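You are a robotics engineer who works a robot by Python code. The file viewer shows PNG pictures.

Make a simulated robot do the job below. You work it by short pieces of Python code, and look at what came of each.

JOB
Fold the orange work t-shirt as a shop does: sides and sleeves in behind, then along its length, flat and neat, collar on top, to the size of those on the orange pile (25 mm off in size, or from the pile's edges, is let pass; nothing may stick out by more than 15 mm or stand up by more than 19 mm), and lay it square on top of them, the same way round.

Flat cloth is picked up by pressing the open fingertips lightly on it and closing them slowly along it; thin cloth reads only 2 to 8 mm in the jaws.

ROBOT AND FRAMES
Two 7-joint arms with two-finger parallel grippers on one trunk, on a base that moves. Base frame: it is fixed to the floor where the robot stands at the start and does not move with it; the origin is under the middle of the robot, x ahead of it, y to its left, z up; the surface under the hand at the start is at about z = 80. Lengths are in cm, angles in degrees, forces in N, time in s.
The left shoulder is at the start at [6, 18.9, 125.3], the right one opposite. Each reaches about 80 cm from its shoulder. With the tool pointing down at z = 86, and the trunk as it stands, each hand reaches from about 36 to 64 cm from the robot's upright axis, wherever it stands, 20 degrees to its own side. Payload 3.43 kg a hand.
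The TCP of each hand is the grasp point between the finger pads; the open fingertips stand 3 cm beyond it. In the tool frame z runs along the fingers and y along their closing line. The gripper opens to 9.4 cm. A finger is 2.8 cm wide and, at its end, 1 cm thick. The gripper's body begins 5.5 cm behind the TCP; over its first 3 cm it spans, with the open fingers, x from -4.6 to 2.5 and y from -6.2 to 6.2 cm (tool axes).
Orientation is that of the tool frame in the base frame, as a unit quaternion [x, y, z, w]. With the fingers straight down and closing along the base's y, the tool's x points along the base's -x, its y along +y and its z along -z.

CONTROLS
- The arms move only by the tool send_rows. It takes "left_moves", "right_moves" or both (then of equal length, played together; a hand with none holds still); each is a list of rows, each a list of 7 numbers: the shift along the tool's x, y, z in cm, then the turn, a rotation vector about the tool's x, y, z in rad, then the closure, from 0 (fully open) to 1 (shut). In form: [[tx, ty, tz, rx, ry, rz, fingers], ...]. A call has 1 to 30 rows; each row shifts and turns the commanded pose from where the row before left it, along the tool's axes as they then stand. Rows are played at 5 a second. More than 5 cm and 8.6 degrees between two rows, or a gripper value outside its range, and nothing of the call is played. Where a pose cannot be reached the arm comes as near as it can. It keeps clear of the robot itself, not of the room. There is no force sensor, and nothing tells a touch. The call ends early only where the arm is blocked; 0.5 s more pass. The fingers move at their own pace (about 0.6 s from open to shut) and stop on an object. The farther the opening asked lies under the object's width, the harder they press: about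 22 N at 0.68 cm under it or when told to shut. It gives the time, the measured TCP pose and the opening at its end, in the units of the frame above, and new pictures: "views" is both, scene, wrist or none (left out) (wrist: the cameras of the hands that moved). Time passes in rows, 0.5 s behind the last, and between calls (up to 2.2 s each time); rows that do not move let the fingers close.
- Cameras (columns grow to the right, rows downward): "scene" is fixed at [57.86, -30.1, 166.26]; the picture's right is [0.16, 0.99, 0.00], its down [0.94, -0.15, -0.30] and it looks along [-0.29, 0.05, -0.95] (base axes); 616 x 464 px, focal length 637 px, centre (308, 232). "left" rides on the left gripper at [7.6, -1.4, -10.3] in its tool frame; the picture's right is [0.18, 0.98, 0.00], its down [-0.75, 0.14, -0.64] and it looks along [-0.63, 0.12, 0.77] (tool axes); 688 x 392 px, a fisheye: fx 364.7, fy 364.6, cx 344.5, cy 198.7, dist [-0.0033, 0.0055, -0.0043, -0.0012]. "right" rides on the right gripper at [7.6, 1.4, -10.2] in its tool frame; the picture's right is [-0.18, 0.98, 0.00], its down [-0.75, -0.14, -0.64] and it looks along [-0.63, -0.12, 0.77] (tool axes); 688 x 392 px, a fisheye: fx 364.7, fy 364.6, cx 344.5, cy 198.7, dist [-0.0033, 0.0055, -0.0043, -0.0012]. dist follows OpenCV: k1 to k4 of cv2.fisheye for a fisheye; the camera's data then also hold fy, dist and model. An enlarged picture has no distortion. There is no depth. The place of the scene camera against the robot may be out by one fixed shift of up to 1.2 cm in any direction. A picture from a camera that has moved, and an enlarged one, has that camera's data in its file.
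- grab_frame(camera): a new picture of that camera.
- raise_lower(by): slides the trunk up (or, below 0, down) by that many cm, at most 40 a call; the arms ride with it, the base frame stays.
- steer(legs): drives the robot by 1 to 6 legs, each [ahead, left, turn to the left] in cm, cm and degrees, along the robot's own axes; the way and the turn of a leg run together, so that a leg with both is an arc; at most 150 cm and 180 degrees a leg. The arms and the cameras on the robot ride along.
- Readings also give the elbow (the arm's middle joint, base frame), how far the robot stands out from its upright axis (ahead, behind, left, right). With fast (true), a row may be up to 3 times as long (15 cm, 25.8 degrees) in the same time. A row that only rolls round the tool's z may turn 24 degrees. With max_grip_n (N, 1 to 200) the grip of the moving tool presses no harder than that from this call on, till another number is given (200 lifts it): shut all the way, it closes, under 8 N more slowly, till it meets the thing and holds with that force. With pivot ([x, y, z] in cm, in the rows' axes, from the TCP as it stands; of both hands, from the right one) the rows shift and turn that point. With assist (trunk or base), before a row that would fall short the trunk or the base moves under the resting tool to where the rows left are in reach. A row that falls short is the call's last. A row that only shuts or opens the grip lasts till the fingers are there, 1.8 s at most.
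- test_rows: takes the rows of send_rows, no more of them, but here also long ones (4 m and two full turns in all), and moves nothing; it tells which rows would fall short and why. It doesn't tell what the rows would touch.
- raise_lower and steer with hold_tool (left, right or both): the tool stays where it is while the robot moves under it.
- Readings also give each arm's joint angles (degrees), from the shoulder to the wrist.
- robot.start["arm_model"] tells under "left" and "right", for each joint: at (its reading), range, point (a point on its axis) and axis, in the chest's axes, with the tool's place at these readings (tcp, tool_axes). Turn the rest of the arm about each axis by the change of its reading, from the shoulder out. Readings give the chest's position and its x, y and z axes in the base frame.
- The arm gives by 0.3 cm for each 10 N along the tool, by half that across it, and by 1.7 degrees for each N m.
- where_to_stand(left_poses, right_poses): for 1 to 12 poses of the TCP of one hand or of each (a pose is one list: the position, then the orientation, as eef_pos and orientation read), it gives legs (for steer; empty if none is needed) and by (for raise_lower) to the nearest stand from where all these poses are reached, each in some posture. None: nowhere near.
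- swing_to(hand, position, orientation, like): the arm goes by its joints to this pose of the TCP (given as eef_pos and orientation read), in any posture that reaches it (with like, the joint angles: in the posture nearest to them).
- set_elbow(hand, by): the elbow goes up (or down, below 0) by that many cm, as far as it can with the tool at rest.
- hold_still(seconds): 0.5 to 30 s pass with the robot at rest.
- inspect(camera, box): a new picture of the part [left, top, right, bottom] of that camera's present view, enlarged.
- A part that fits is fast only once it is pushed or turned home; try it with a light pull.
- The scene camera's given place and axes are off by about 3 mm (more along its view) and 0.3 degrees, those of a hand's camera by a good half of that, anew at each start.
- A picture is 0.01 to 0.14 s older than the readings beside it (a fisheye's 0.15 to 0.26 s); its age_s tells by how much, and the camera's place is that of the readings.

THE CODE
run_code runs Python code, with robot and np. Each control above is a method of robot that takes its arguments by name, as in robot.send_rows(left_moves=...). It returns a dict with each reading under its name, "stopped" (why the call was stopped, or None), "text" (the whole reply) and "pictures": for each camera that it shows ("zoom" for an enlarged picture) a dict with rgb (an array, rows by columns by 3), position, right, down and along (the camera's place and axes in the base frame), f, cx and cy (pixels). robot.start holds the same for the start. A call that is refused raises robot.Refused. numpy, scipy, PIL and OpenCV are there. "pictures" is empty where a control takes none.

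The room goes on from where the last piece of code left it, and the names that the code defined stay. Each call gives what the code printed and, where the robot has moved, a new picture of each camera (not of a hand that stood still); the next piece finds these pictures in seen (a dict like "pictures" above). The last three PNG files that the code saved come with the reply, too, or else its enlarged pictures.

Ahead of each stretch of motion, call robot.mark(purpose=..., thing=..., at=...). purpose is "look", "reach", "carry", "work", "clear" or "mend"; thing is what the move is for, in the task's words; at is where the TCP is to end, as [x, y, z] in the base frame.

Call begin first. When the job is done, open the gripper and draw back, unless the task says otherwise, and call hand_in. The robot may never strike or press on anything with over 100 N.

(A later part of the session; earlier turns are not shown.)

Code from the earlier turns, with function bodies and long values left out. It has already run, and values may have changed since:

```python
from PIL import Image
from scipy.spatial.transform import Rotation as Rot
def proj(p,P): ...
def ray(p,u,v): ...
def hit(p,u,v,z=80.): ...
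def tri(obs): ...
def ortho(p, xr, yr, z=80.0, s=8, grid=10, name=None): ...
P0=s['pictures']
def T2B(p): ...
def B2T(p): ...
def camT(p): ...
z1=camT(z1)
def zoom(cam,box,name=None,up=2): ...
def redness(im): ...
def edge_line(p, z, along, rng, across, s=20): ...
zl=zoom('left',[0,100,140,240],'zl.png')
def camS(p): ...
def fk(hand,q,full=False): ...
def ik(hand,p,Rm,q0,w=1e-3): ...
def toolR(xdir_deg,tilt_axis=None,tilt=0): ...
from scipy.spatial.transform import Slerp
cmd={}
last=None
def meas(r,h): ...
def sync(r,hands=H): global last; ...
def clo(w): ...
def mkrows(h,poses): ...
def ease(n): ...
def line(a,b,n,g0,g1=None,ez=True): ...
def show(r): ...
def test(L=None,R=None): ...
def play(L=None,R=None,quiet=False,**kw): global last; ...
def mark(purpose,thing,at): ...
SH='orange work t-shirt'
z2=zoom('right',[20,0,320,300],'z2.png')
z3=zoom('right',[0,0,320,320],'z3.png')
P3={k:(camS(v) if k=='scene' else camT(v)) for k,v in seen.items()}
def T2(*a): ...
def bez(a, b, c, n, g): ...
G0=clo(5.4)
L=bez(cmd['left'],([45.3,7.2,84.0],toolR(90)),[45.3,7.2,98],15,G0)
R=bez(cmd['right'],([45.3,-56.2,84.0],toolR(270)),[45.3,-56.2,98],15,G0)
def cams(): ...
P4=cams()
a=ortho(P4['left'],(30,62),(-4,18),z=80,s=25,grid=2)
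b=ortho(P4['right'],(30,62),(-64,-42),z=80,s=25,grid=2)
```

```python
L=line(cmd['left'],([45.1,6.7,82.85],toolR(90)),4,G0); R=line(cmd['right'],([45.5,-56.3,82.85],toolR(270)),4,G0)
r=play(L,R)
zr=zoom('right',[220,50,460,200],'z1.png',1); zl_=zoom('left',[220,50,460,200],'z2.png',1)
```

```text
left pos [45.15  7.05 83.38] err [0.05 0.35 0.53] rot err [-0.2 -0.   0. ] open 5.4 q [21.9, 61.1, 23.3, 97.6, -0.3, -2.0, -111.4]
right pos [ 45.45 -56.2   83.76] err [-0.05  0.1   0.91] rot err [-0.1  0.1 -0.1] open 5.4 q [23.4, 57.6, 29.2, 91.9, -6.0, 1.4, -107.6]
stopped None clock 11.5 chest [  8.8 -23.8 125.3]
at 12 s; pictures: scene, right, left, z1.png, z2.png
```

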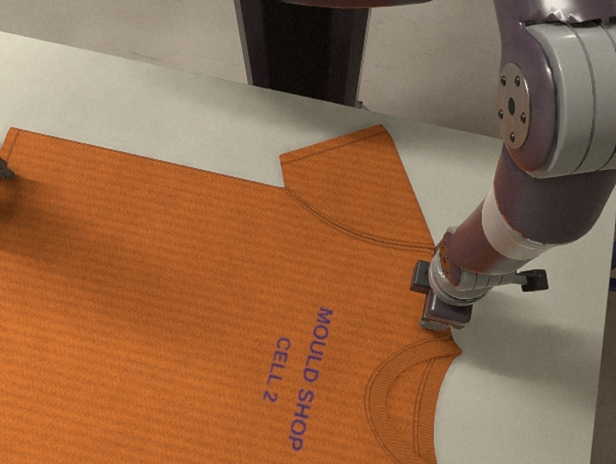

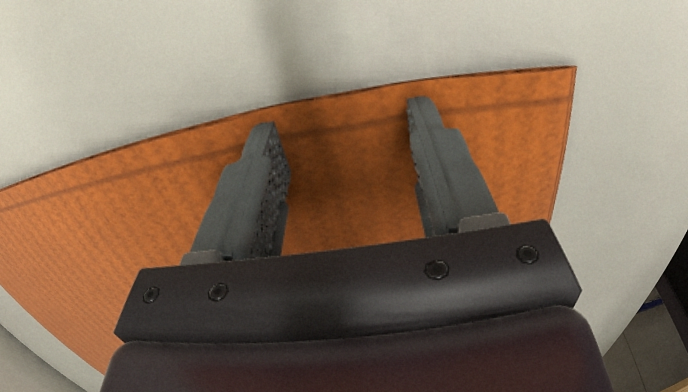

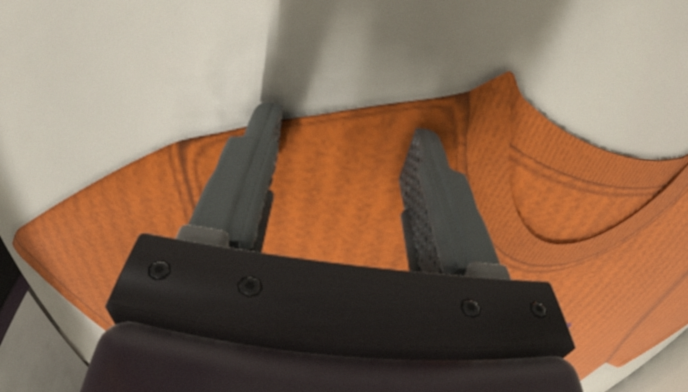

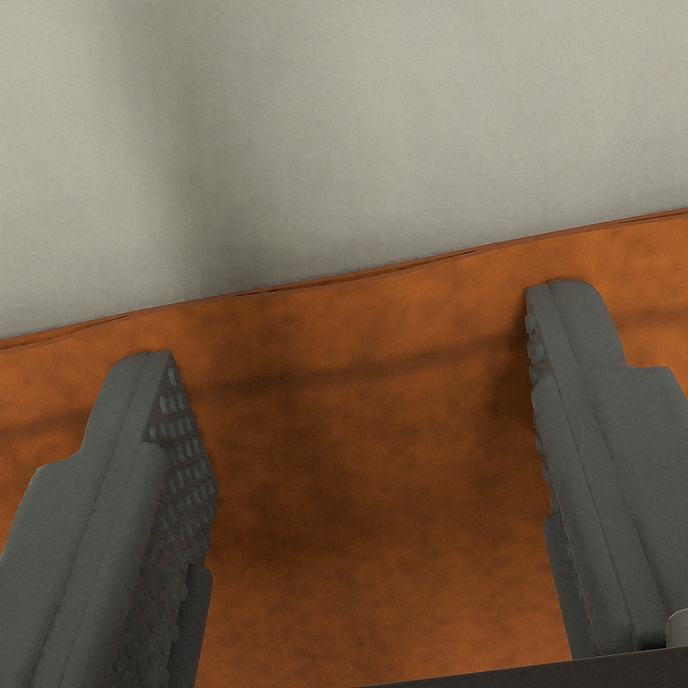

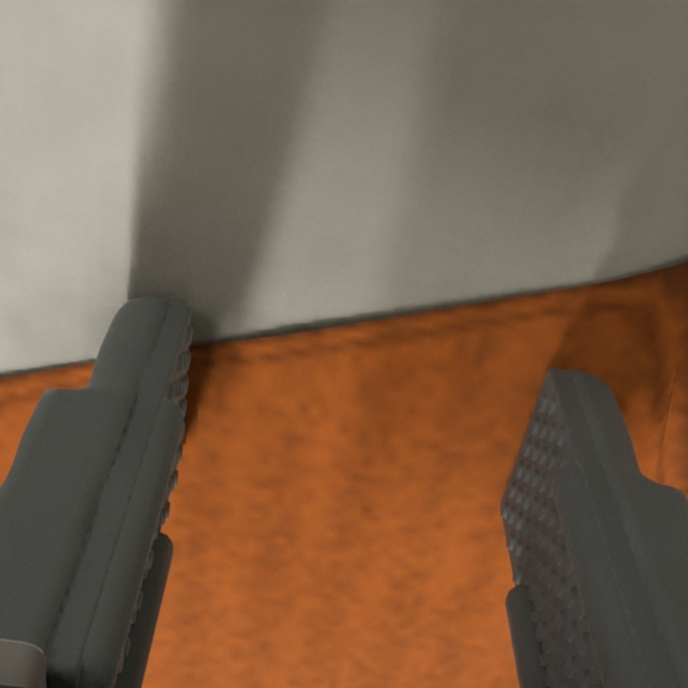

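```python
P5=cams()
pL,_=meas(last,'left'); pR,_=meas(last,'right')
print('hem corner',hit(P5['right'],577,66.5,pR[2]-3.05).round(2),'fingers',hit(P5['right'],275,122,pR[2]-3).round(2),hit(P5['right'],408,97,pR[2]-3).round(2))
print('neck',hit(P5['left'],511.5,71.5,pL[2]-3.05).round(2),'shoulder',hit(P5['left'],178,140,pL[2]-3.05).round(2),'fingers',hit(P5['left'],281,103,pL[2]-3).round(2),hit(P5['left'],416,129,pL[2]-3).round(2))
S0=camS(P0['scene'])
for z in (80.4,): 
    print([hit(S0,u,v,z).round(2) for u,v in((463.5,353.5),(437,248),(284.5,187.5),(12,127))])
ortho(S0,(45,70),(-15,15),z=80.4,s=30,grid=1,name='o.png');
```

```text
hem corner [ 34.96 -58.27  80.71] fingers [ 48.08 -57.54  80.76] [ 42.6  -57.64  80.76]
neck [51.14 11.61 80.33] shoulder [37.77  5.83 80.33] fingers [42.35  8.28 80.38] [47.98  8.12 80.38]
[array([51.85, 12.85, 80.4 ]), array([38.26,  6.88, 80.4 ]), array([ 34.41, -16.09,  80.4 ]), array([ 34.48, -57.88,  80.4 ])]
at 12 s; pictures: o.png
```

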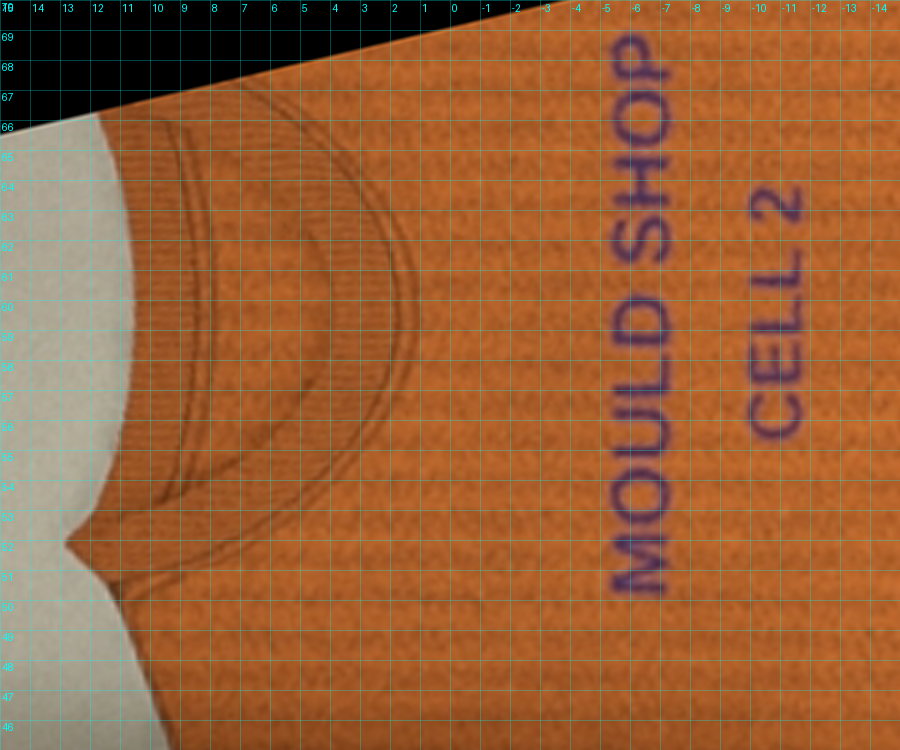

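```python
RL,RR=toolR(90),toolR(270)
L=[(np.array([45.1,6.9,83.15]),RL,G0)]*5
R=[(np.array(p),RR,G0) for p in ([45.5,-56.3,84.1],[46.0,-56.3,84.3],[46.35,-56.3,84.1],[46.35,-56.3,83.5],[46.35,-56.3,83.5])]
ws=[4.9,4.4,3.9,3.4,2.9,2.4,1.9,1.4,0.9,0,0]
L+=[(L[-1][0],RL,clo(w)) for w in ws]; R+=[(R[-1][0],RR,clo(w)) for w in ws]
r=play(L,R)
zr=zoom('right',[220,30,460,200],'z1.png',1); zl_=zoom('left',[220,30,460,200],'z2.png',1)
```

```text
left pos [45.09  7.05 83.41] err [-0.01  0.15  0.26] rot err [-0.1 -0.1 -0.2] open 0.42 q [22.2, 60.7, 23.5, 98.2, -2.5, -2.6, -109.7]
right pos [ 46.44 -56.27  83.84] err [0.09 0.03 0.34] rot err [-0.2 -0.   0.2] open 0.45 q [22.9, 60.6, 23.1, 94.7, -4.9, 1.5, -108.2]
stopped None clock 16.3 chest [  9.  -23.9 125.2]
at 16 s; pictures: scene, right, left, z1.png, z2.png
```

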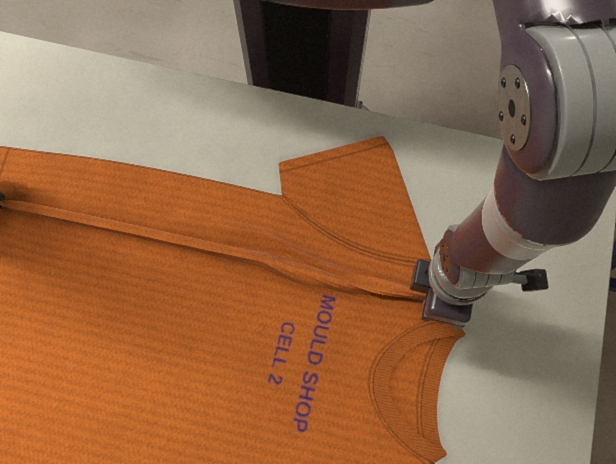

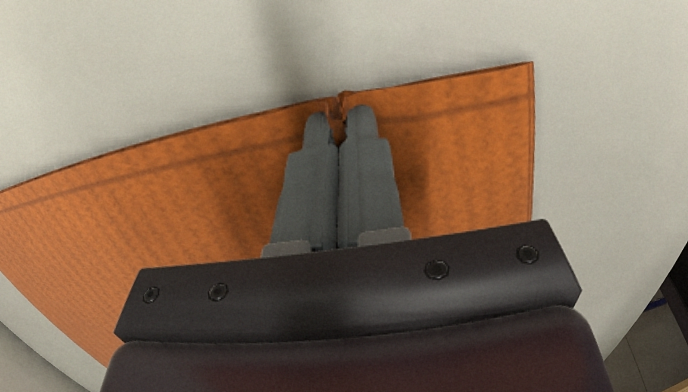

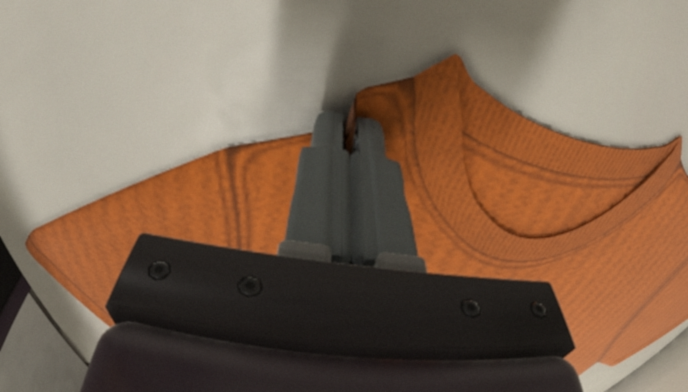

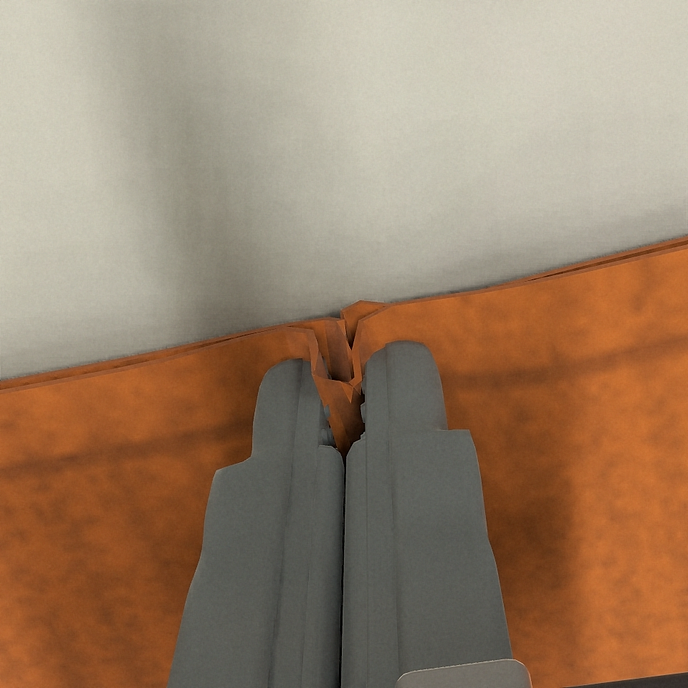

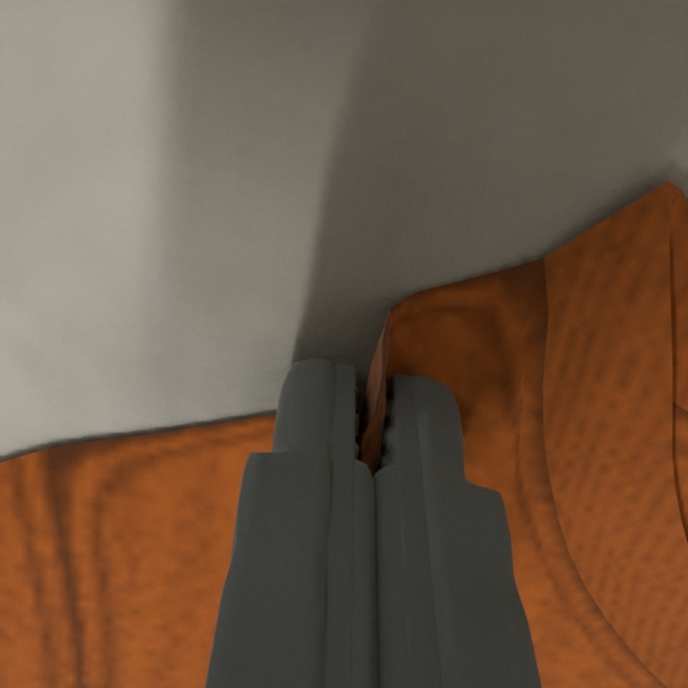

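```python
def tip(p,R): return (np.array(p,float)-3*R[:,2],R)
def through(pts,n,ez=True):
    # smooth path through waypoints (rows of numbers; first three are the position), n samples
    from scipy.interpolate import PchipInterpolator
    pts=np.array(pts,float); d=np.r_[0,np.cumsum(np.maximum(np.linalg.norm(np.diff(pts[:,:3],axis=0),axis=1),.3))]
    return PchipInterpolator(d/d[-1],pts)(ease(n) if ez else np.arange(1,n+1)/n)
def side_rows(W,lL,lR,dn=1.2,dz=.4,g=1.):
    # W rows: n, spread, tip height z, tilt
    L=[(*tip([w[0],lL+w[1],w[2]],toolR(90,(0,1,0),w[3])),g) for w in W]
    R=[(*tip([w[0]+dn,lR-w[1],w[2]+dz],toolR(270,(0,1,0),w[3])),g) for w in W]
    return L,R
W=through([[45.1,0,80.2,0],[45.8,.1,84,0],[50,.2,94,-5],[56,.2,105,-10]],16)
L,R=side_rows(W,6.95,-56.3)
print(test(L,R))
mark('work',SH+': fold the near side and sleeve in behind',R[-1][0])
r=play(L,R)
```

```text
every row is in reach
left pos [ 55.38   7.28 108.02] err [-0.09  0.13  0.07] rot err [-0.1  0.4  0.1] open 0.42 q [18.8, 26.5, 18.1, 101.3, 7.2, 25.0, -114.8]
right pos [ 56.72 -56.4  108.46] err [0.04 0.1  0.11] rot err [-0.1  0.3  0. ] open 0.42 q [19.4, 34.1, 6.3, 103.8, 7.1, 26.7, -115.7]
stopped None clock 20.5 chest [  9.2 -23.9 125.7]
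at 21 s; pictures: scene, right, left
```

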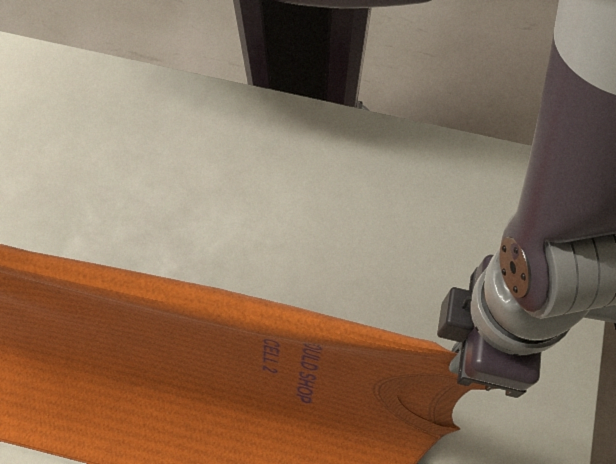

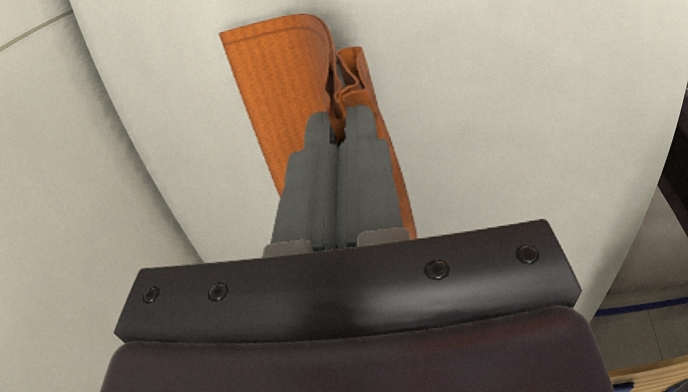

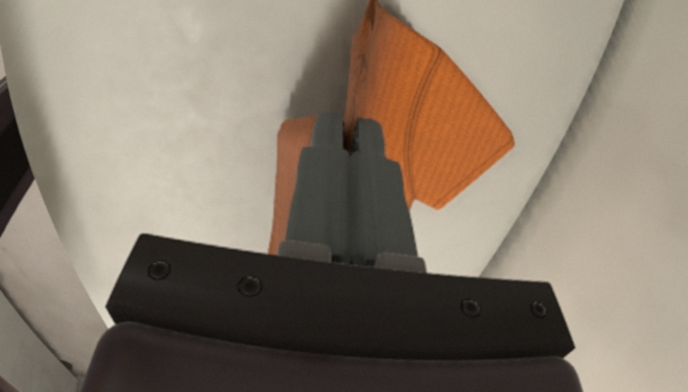

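```python
P6=cams()
zr=zoom('right',[240,0,440,170],'z1.png',2); zl_=zoom('left',[230,0,530,260],'z2.png',2)
ortho(P6['scene'],(40,85),(-60,30),z=80.4,s=13,grid=5,name='o.png');
print('hem far corner',hit(P6['right'],219,33,80.7).round(1),'far sleeve',hit(P6['left'],514,146,80.4).round(1),hit(P6['left'],438,209,80.4).round(1),hit(P6['left'],441,48,80.4).round(1))
```

```text
hem far corner [ 76.1 -57.6  80.7] far sleeve [88.3 -5.7 80.4] [ 80.  -18.5  80.4] [71.6  5.9 80.4]
at 21 s; pictures: z1.png, z2.png, o.png
```

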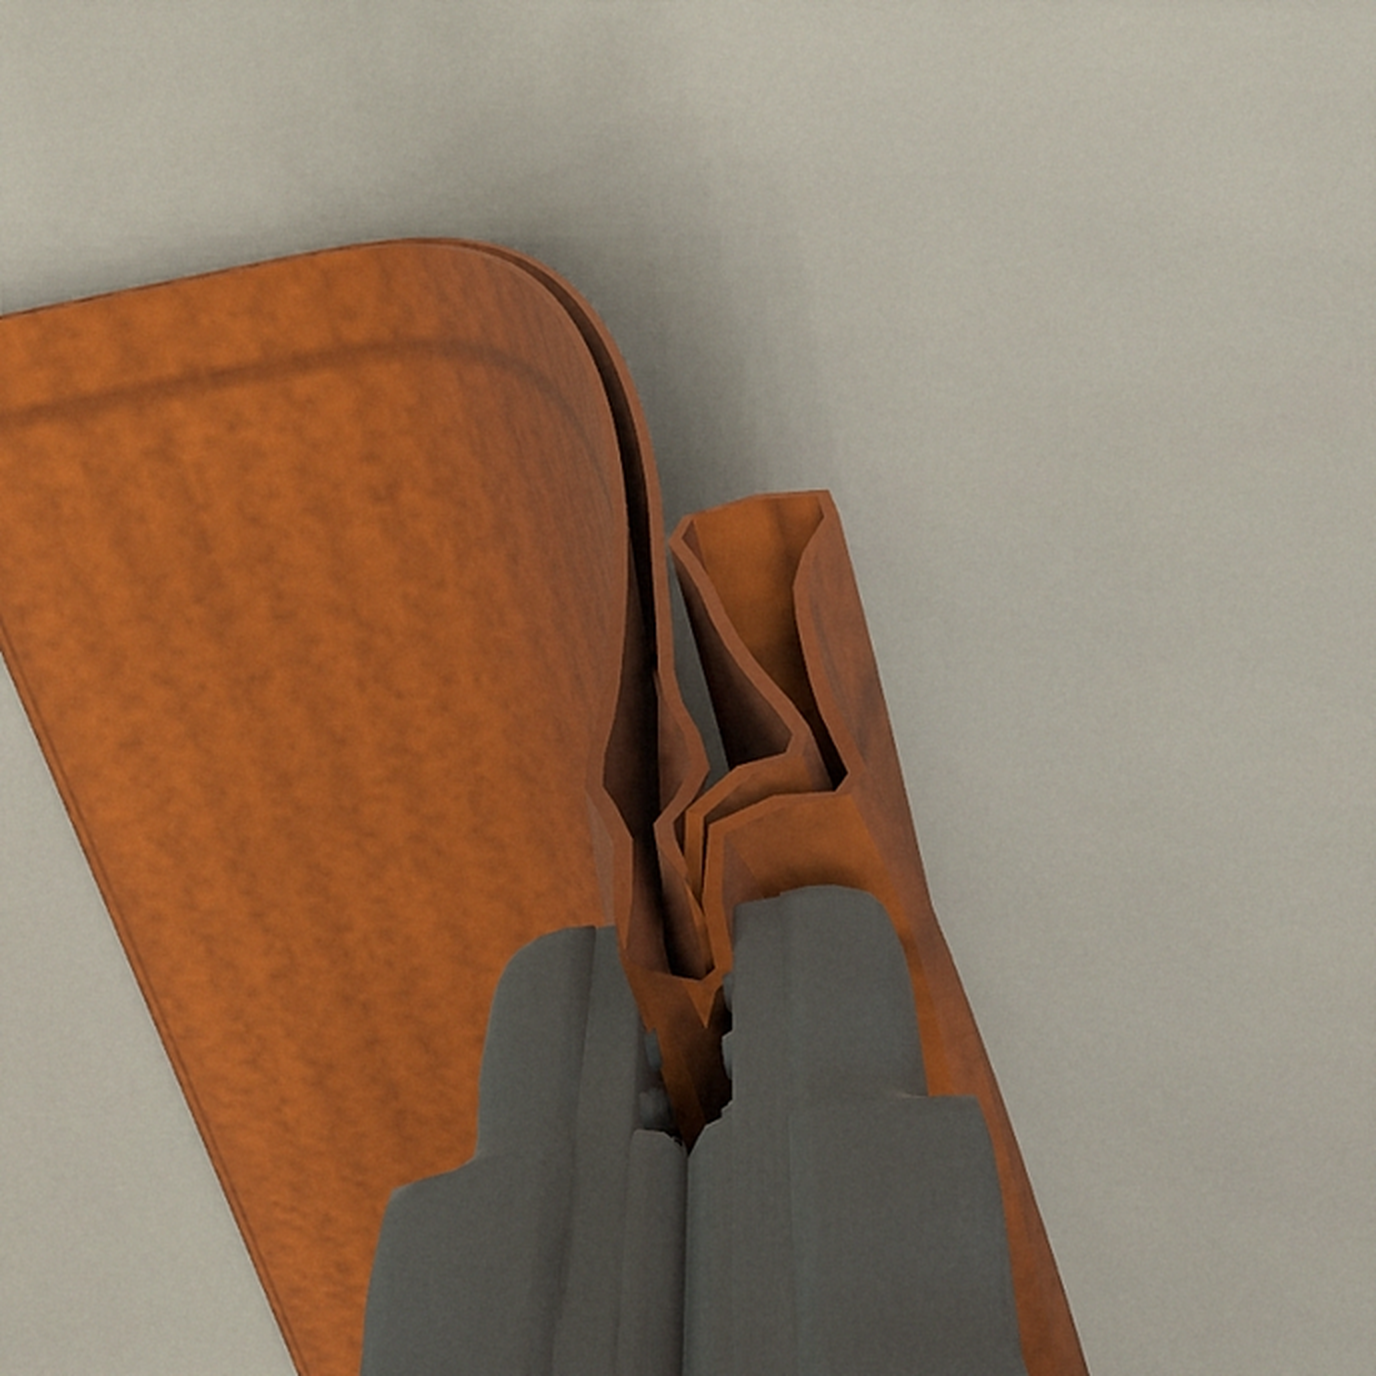

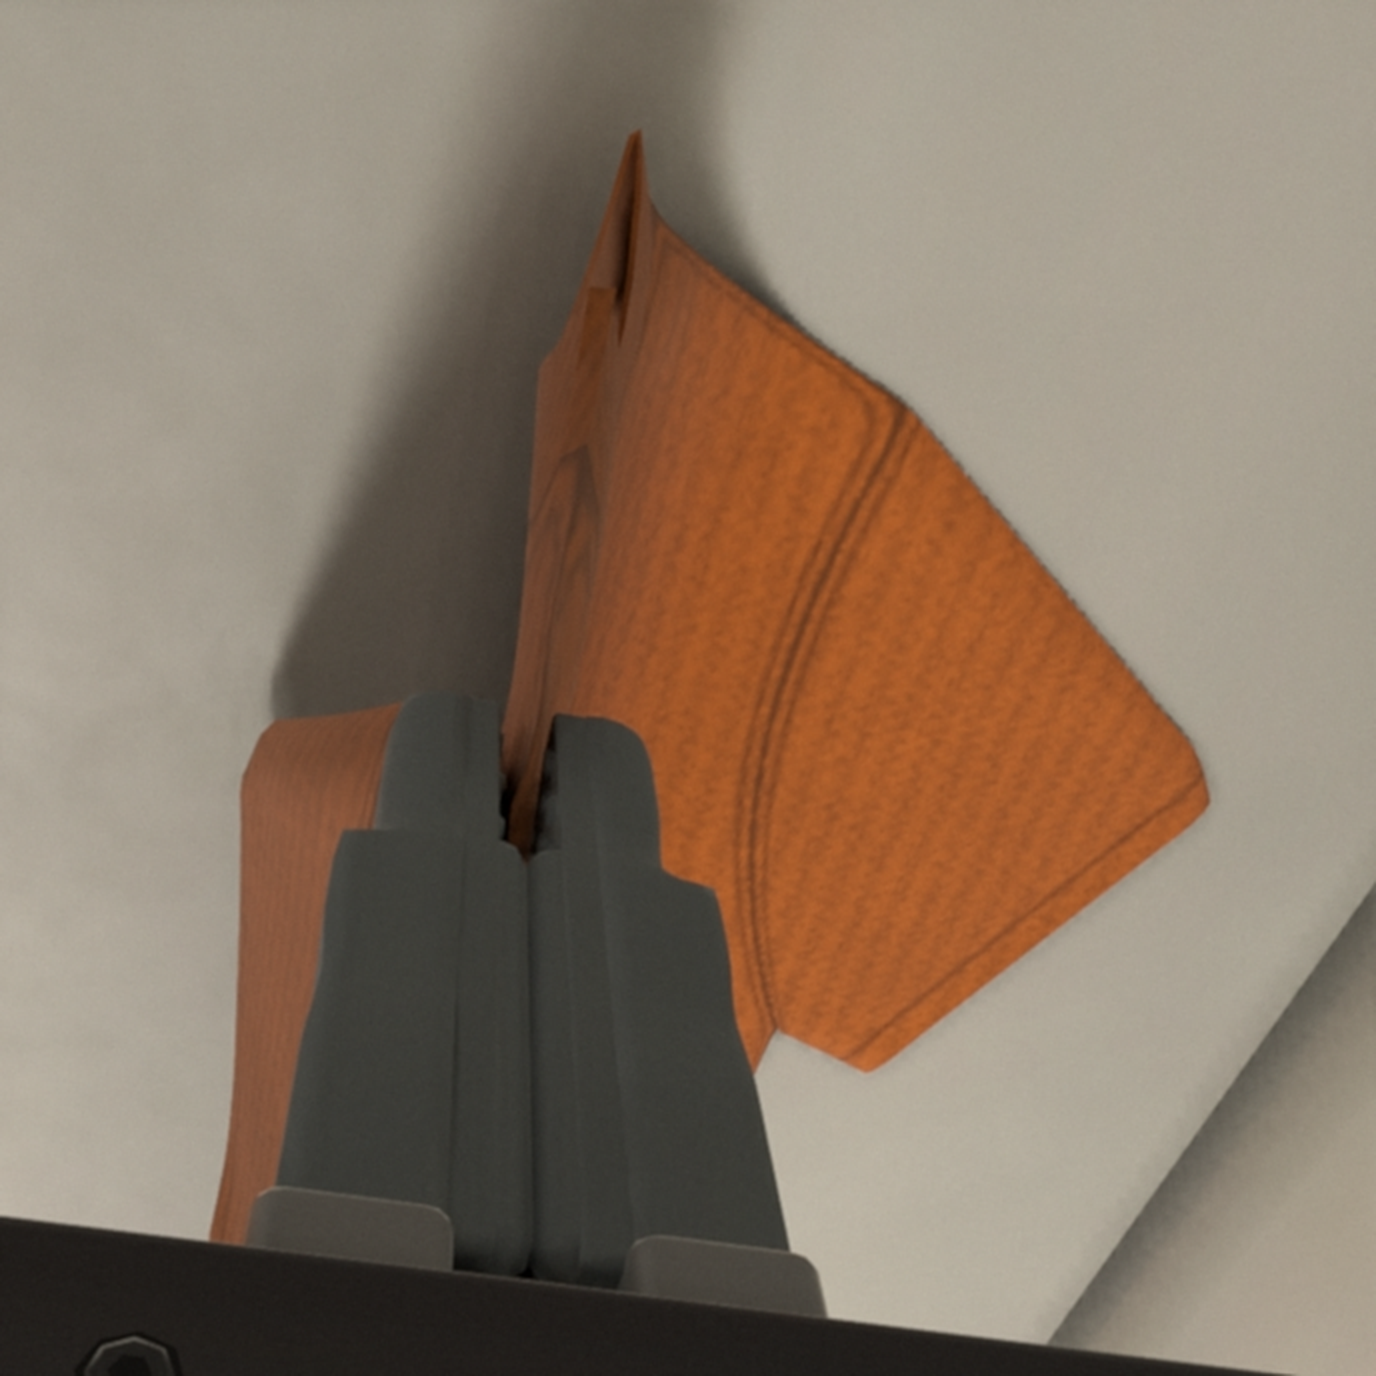

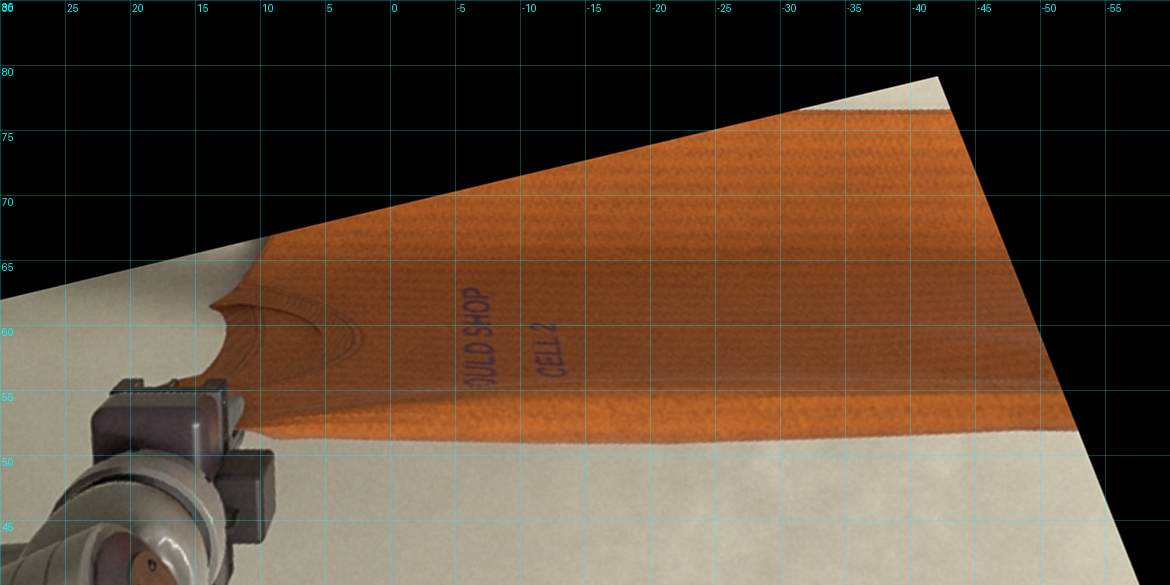

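```python
Wall=[[56,.2,105,-10],[52.5,.2,103,-11],[47.5,.2,99.3,-13],[42,.2,93.5,-17],[38,.2,89.8,-20],[33.5,.2,85.8,-25],[29.5,.2,81.6,-30]]
L,R=side_rows(through(Wall,22),6.95,-56.3)
print(test(L,R))
L,R=side_rows(through(Wall[:4],10),6.95,-56.3)
mark('work',SH+': fold the near side and sleeve in behind',[31,-56.5,84.5])
r=play(L,R)
zr=zoom('right',[200,0,480,200],'z1.png',1); zl_=zoom('left',[230,0,560,260],'z2.png',2)
```

```text
left hand would fall short: row 12, 13, 14, 15, 16, 17, 18, 19, 20, 21, 22 (row 12: joint 2, 3, 7 at its end (1 is at the shoulder); short by 2.1 cm and 1.0 degrees; another posture of the arm reaches the last pose; with assist the robot looks for a place from which the rows are in reach)
right hand would fall short: row 12, 13, 14, 15, 16, 17, 18, 19, 20, 21, 22 (row 12: joint 3, 7 at its end (1 is at the shoulder); short by 1.1 cm and 1.0 degrees; another posture of the arm reaches the last pose; with assist the robot looks for a place from which the rows are in reach)
left pos [41.49  7.28 97.01] err [0.36 0.13 0.64] rot err [ 0.   1.1 -0.1] open 0.42 q [30.8, -16.3, 93.4, 83.2, 54.2, 9.9, -173.6]
right pos [ 42.34 -56.49  96.83] err [0.02 0.01 0.06] rot err [0.2 0.  0. ] open 0.42 q [32.5, -14.6, 94.6, 78.5, 52.6, 11.6, -173.5]
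stopped None clock 23.5 chest [  9.  -23.9 125.6]
at 24 s; pictures: scene, right, left, z1.png, z2.png
```

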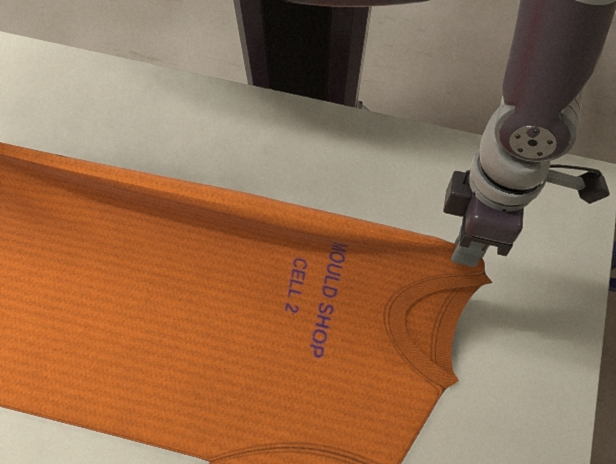

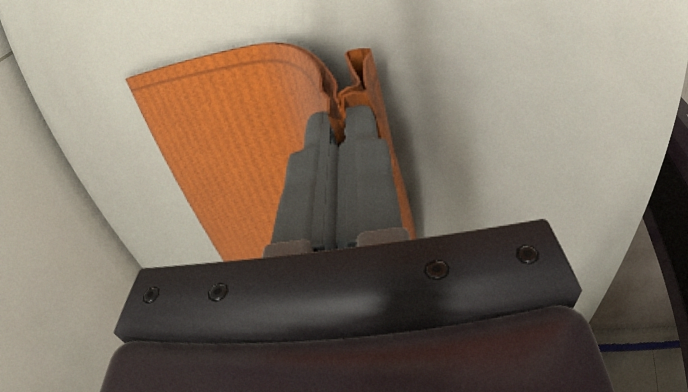

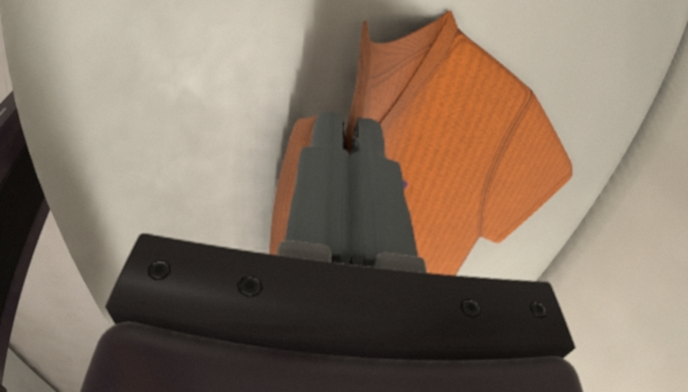

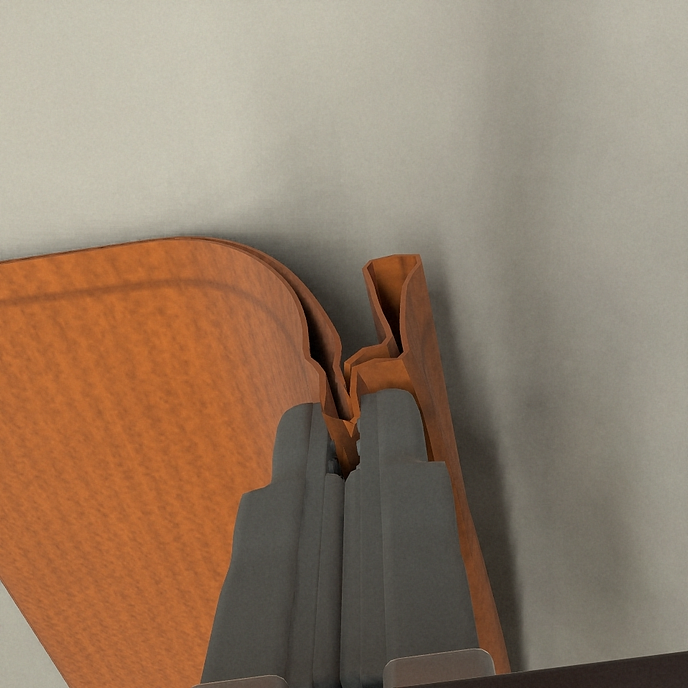

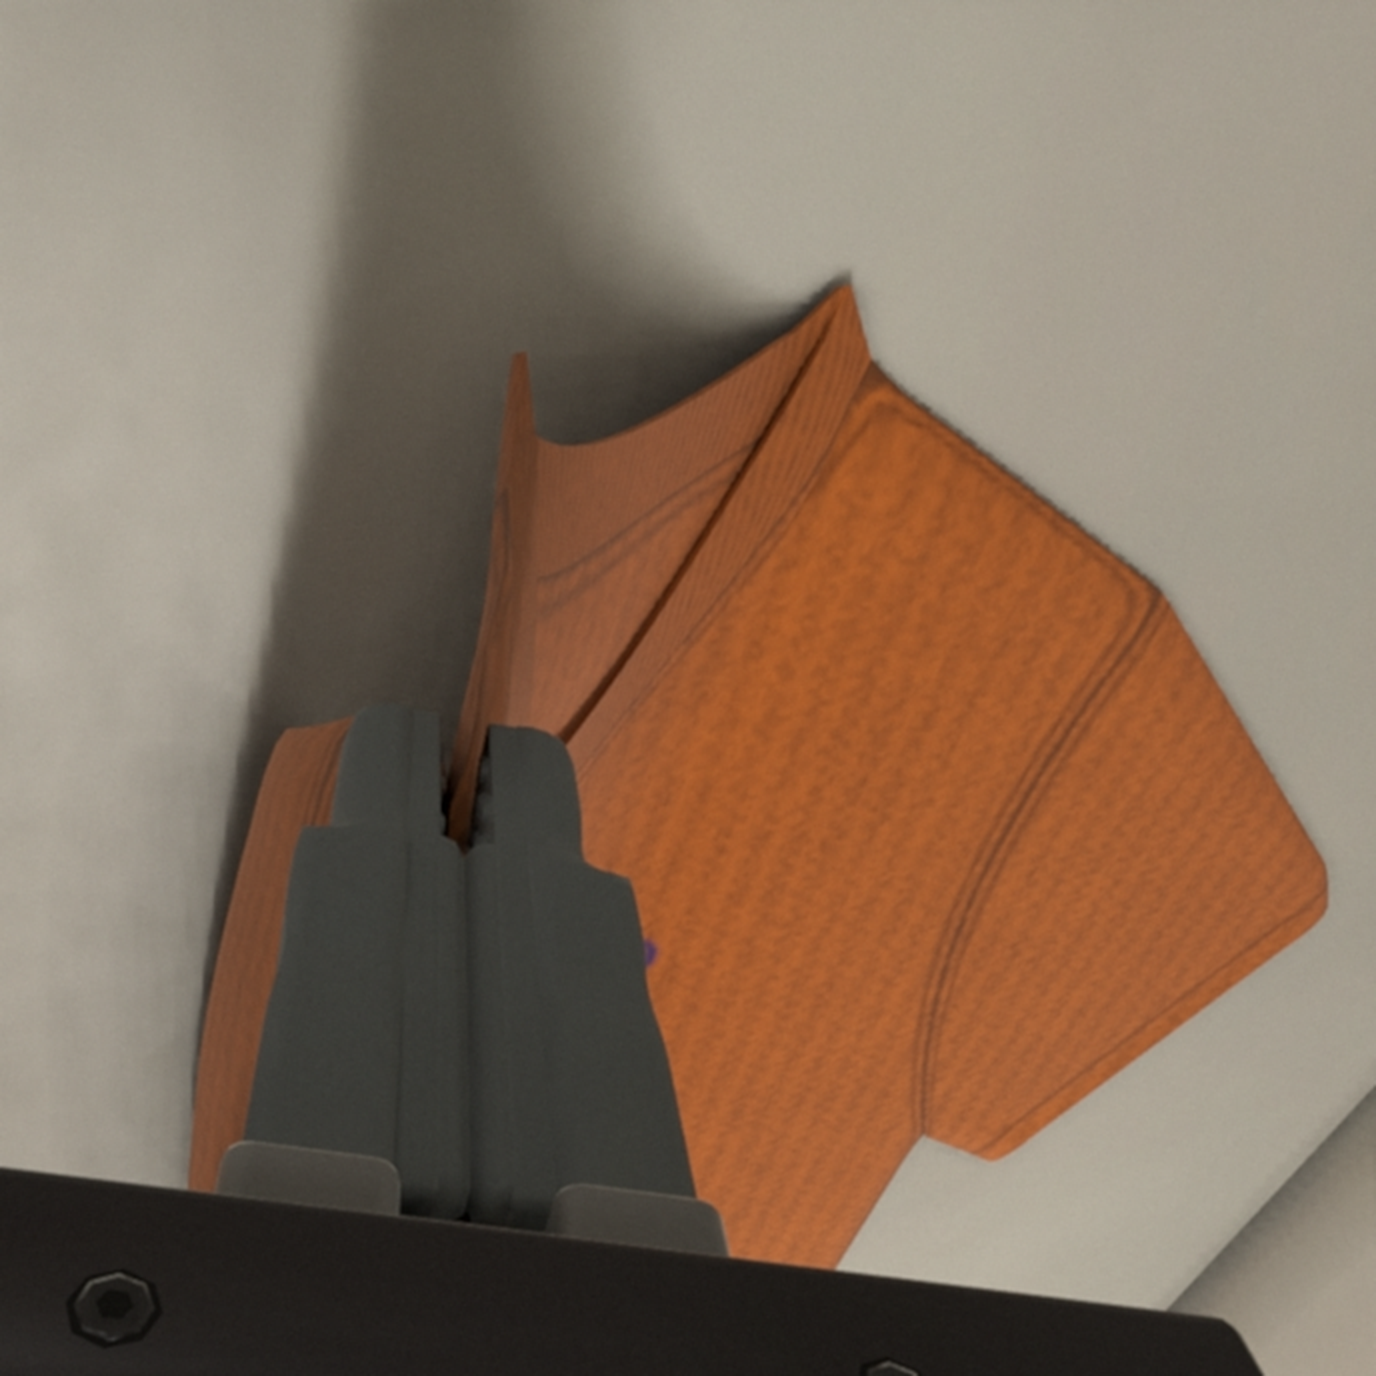

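```python
for nm,tl in dict(a=(-8,0,0),b=(-5,0,-10),c=(-5,-5,-20),d=(-10,-10,-10),e=(0,0,-25)).items():
    Wt=[[42,.2,93.5,-17],[38,.2,89.8,tl[0]],[33.5,.2,85.8,tl[1]],[29.5,.2,81.6,tl[2]]]
    L,R=side_rows(through(Wt,14),6.95,-56.3)
    try: print(nm,tl,test(L,R))
    except Exception as e: print(nm,e)
```

```text
a (-8, 0, 0) every row is in reach
b (-5, 0, -10) left hand would fall short: row 11, 12, 13, 14 (row 11: joint 3 at its end (1 is at the shoulder); short by 0.6 cm and 1.0 degrees; another posture of the arm reaches the last pose; with assist the robot looks for a place from which the rows are in reach)
right hand would fall short: row 12, 13, 14 (row 12: joint 3, 7 at its end (1 is at the shoulder); short by 1.4 cm and 3.0 degrees; another posture of the arm reaches the last pose; with assist the robot looks for a place from which the rows are in reach)
c (-5, -5, -20) left hand would fall short: row 10, 11, 12, 13, 14 (row 10: joint 3, 7 at its end (1 is at the shoulder); short by 1.7 cm and 2.0 degrees; another posture of the arm reaches the last pose; with assist the robot looks for a place from which the rows are in reach)
right hand would fall short: row 10, 11, 12, 13, 14 (row 10: joint 3, 7 at its end (1 is at the shoulder); short by 1.5 cm and 2.0 degrees; another posture of the arm reaches the last pose; with assist the robot looks for a place from which the rows are in reach)
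d (-10, -10, -10) left hand would fall short: row 7, 8, 9, 10, 11, 12, 13 (row 7: joint 3, 7 at its end (1 is at the shoulder); short by 1.7 cm and 1.0 degrees; another posture of the arm reaches the last pose; with assist the robot looks for a place from which the rows are in reach)
right hand would fall short: row 7, 8, 9, 10, 11, 12, 14 (row 7: joint 3, 7 at its end (1 is at the shoulder); short by 1.7 cm and 0.0 degrees; another posture of the arm reaches the last pose; with assist the robot looks for a place from which the rows are in reach)
e (0, 0, -25) left hand would fall short: row 11, 12, 13, 14 (row 11: joint 3, 7 at its end (1 is at the shoulder); short by 1.5 cm and 5.0 degrees; another posture of the arm reaches the last pose; with assist the robot looks for a place from which the rows are in reach)
right hand would fall short: row 11, 12, 13, 14 (row 11: joint 3, 7 at its end (1 is at the shoulder); short by 1.3 cm and 5.0 degrees; another posture of the arm reaches the last pose; with assist the robot looks for a place from which the rows are in reach)
at 24 s; pictures: scene
```

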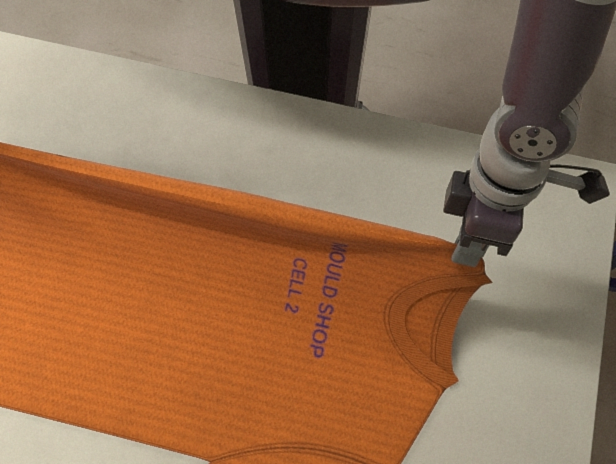

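```python
Wt=[[42,.2,93.5,-17],[39.5,.2,90.2,-8],[35,.2,86.5,0],[31,.2,82.8,0],[28.5,.2,81.4,0]]
L,R=side_rows(through(Wt,14),6.95,-56.3)
t=test(L,R); print(t)
if t.startswith('every'):
    r=play(L,R)
    zr=zoom('right',[160,0,480,220],'z1.png',2); zl_=zoom('left',[230,0,560,260],'z2.png',1)
```

```text
every row is in reach
left pos [28.7   7.25 85.22] err [0.2  0.1  0.82] rot err [0.2 0.5 0. ] open 0.42 q [41.6, 13.0, 93.6, 79.3, 5.7, -5.7, -137.1]
right pos [ 29.75 -56.42  84.9 ] err [0.05 0.08 0.1 ] rot err [-0.3  0.1  0. ] open 0.42 q [42.0, 25.4, 78.1, 86.8, 1.8, -10.6, -134.0]
stopped None clock 27.5 chest [  9.  -23.9 125.4]
at 27 s; pictures: scene, right, left, z1.png, z2.png
```

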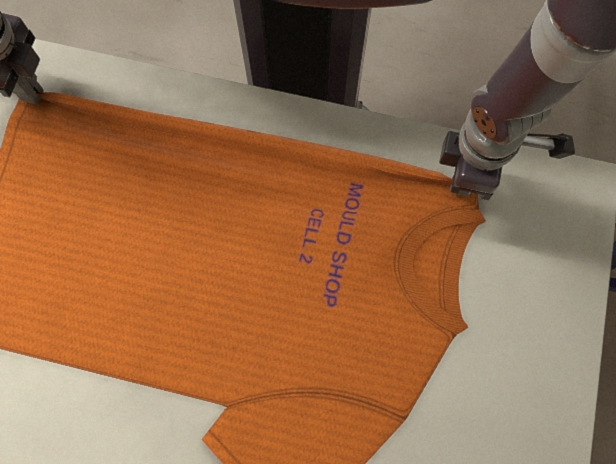

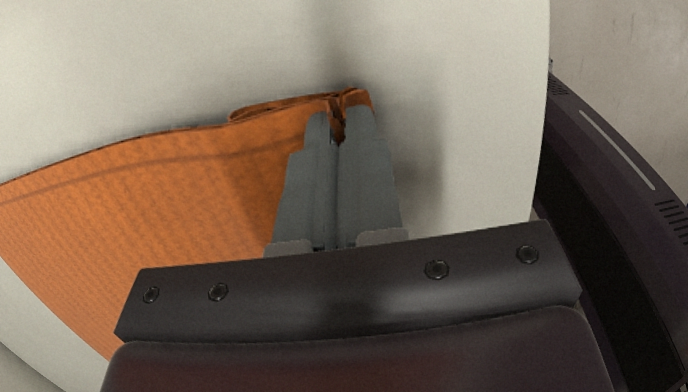

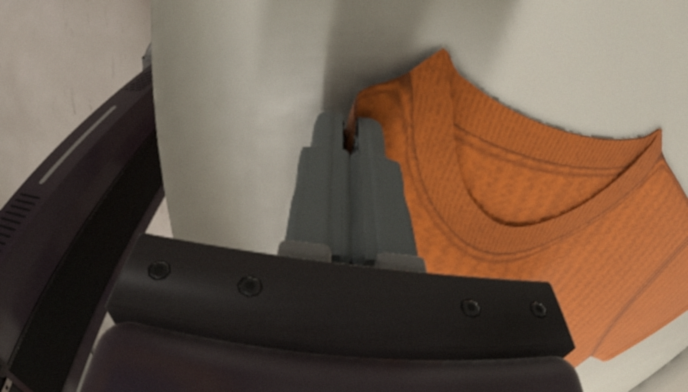

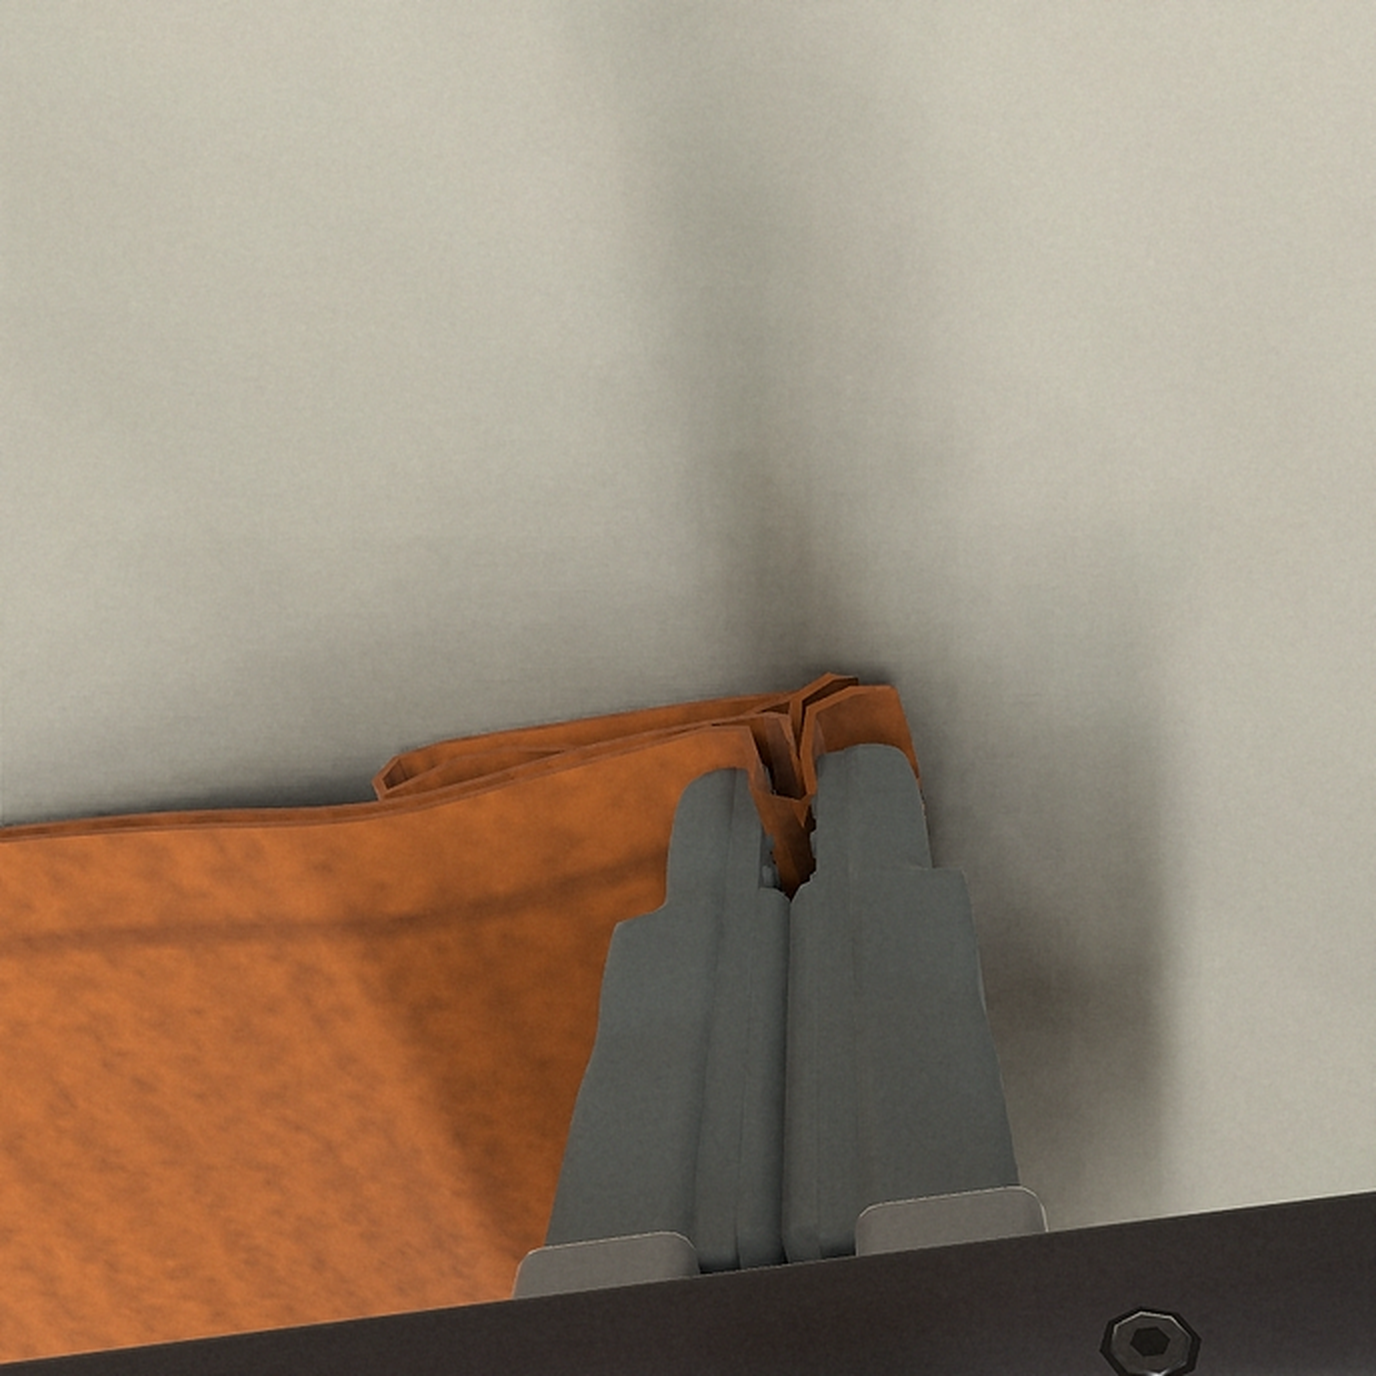

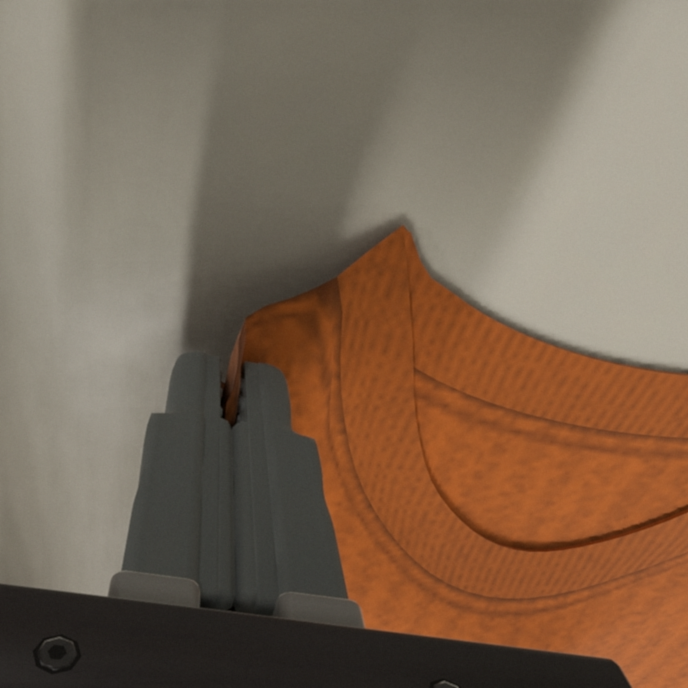

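```python
def shifted(h,seq):
    p,Rm=cmd[h]; return [(p+np.array(d,float),Rm,clo(w)) for d,w in seq]
seq=[([-.4,0,0],1.3),([-.9,0,0],2.2),([-1.4,0,0],3.2),([-1.9,0,0],4.2)]
mark('clear',SH,cmd['right'][0]+[-1.9,0,0])
r=play(shifted('left',seq),shifted('right',seq))
zr=zoom('right',[160,0,480,220],'z1.png',2); zl_=zoom('left',[230,0,560,260],'z2.png',1)
```

```text
left pos [26.74  7.25 85.19] err [0.14 0.1  0.79] rot err [-0.2  0.5 -0.1] open 4.23 q [46.4, 14.6, 93.4, 81.2, 1.1, -8.7, -137.4]
right pos [ 27.83 -56.47  84.91] err [0.03 0.03 0.11] rot err [-0.1  0.2  0. ] open 4.23 q [46.3, 25.4, 79.8, 87.1, 0.9, -12.3, -137.3]
stopped None clock 28.8 chest [  9.  -23.9 125.8]
at 29 s; pictures: scene, right, left, z1.png, z2.png
```

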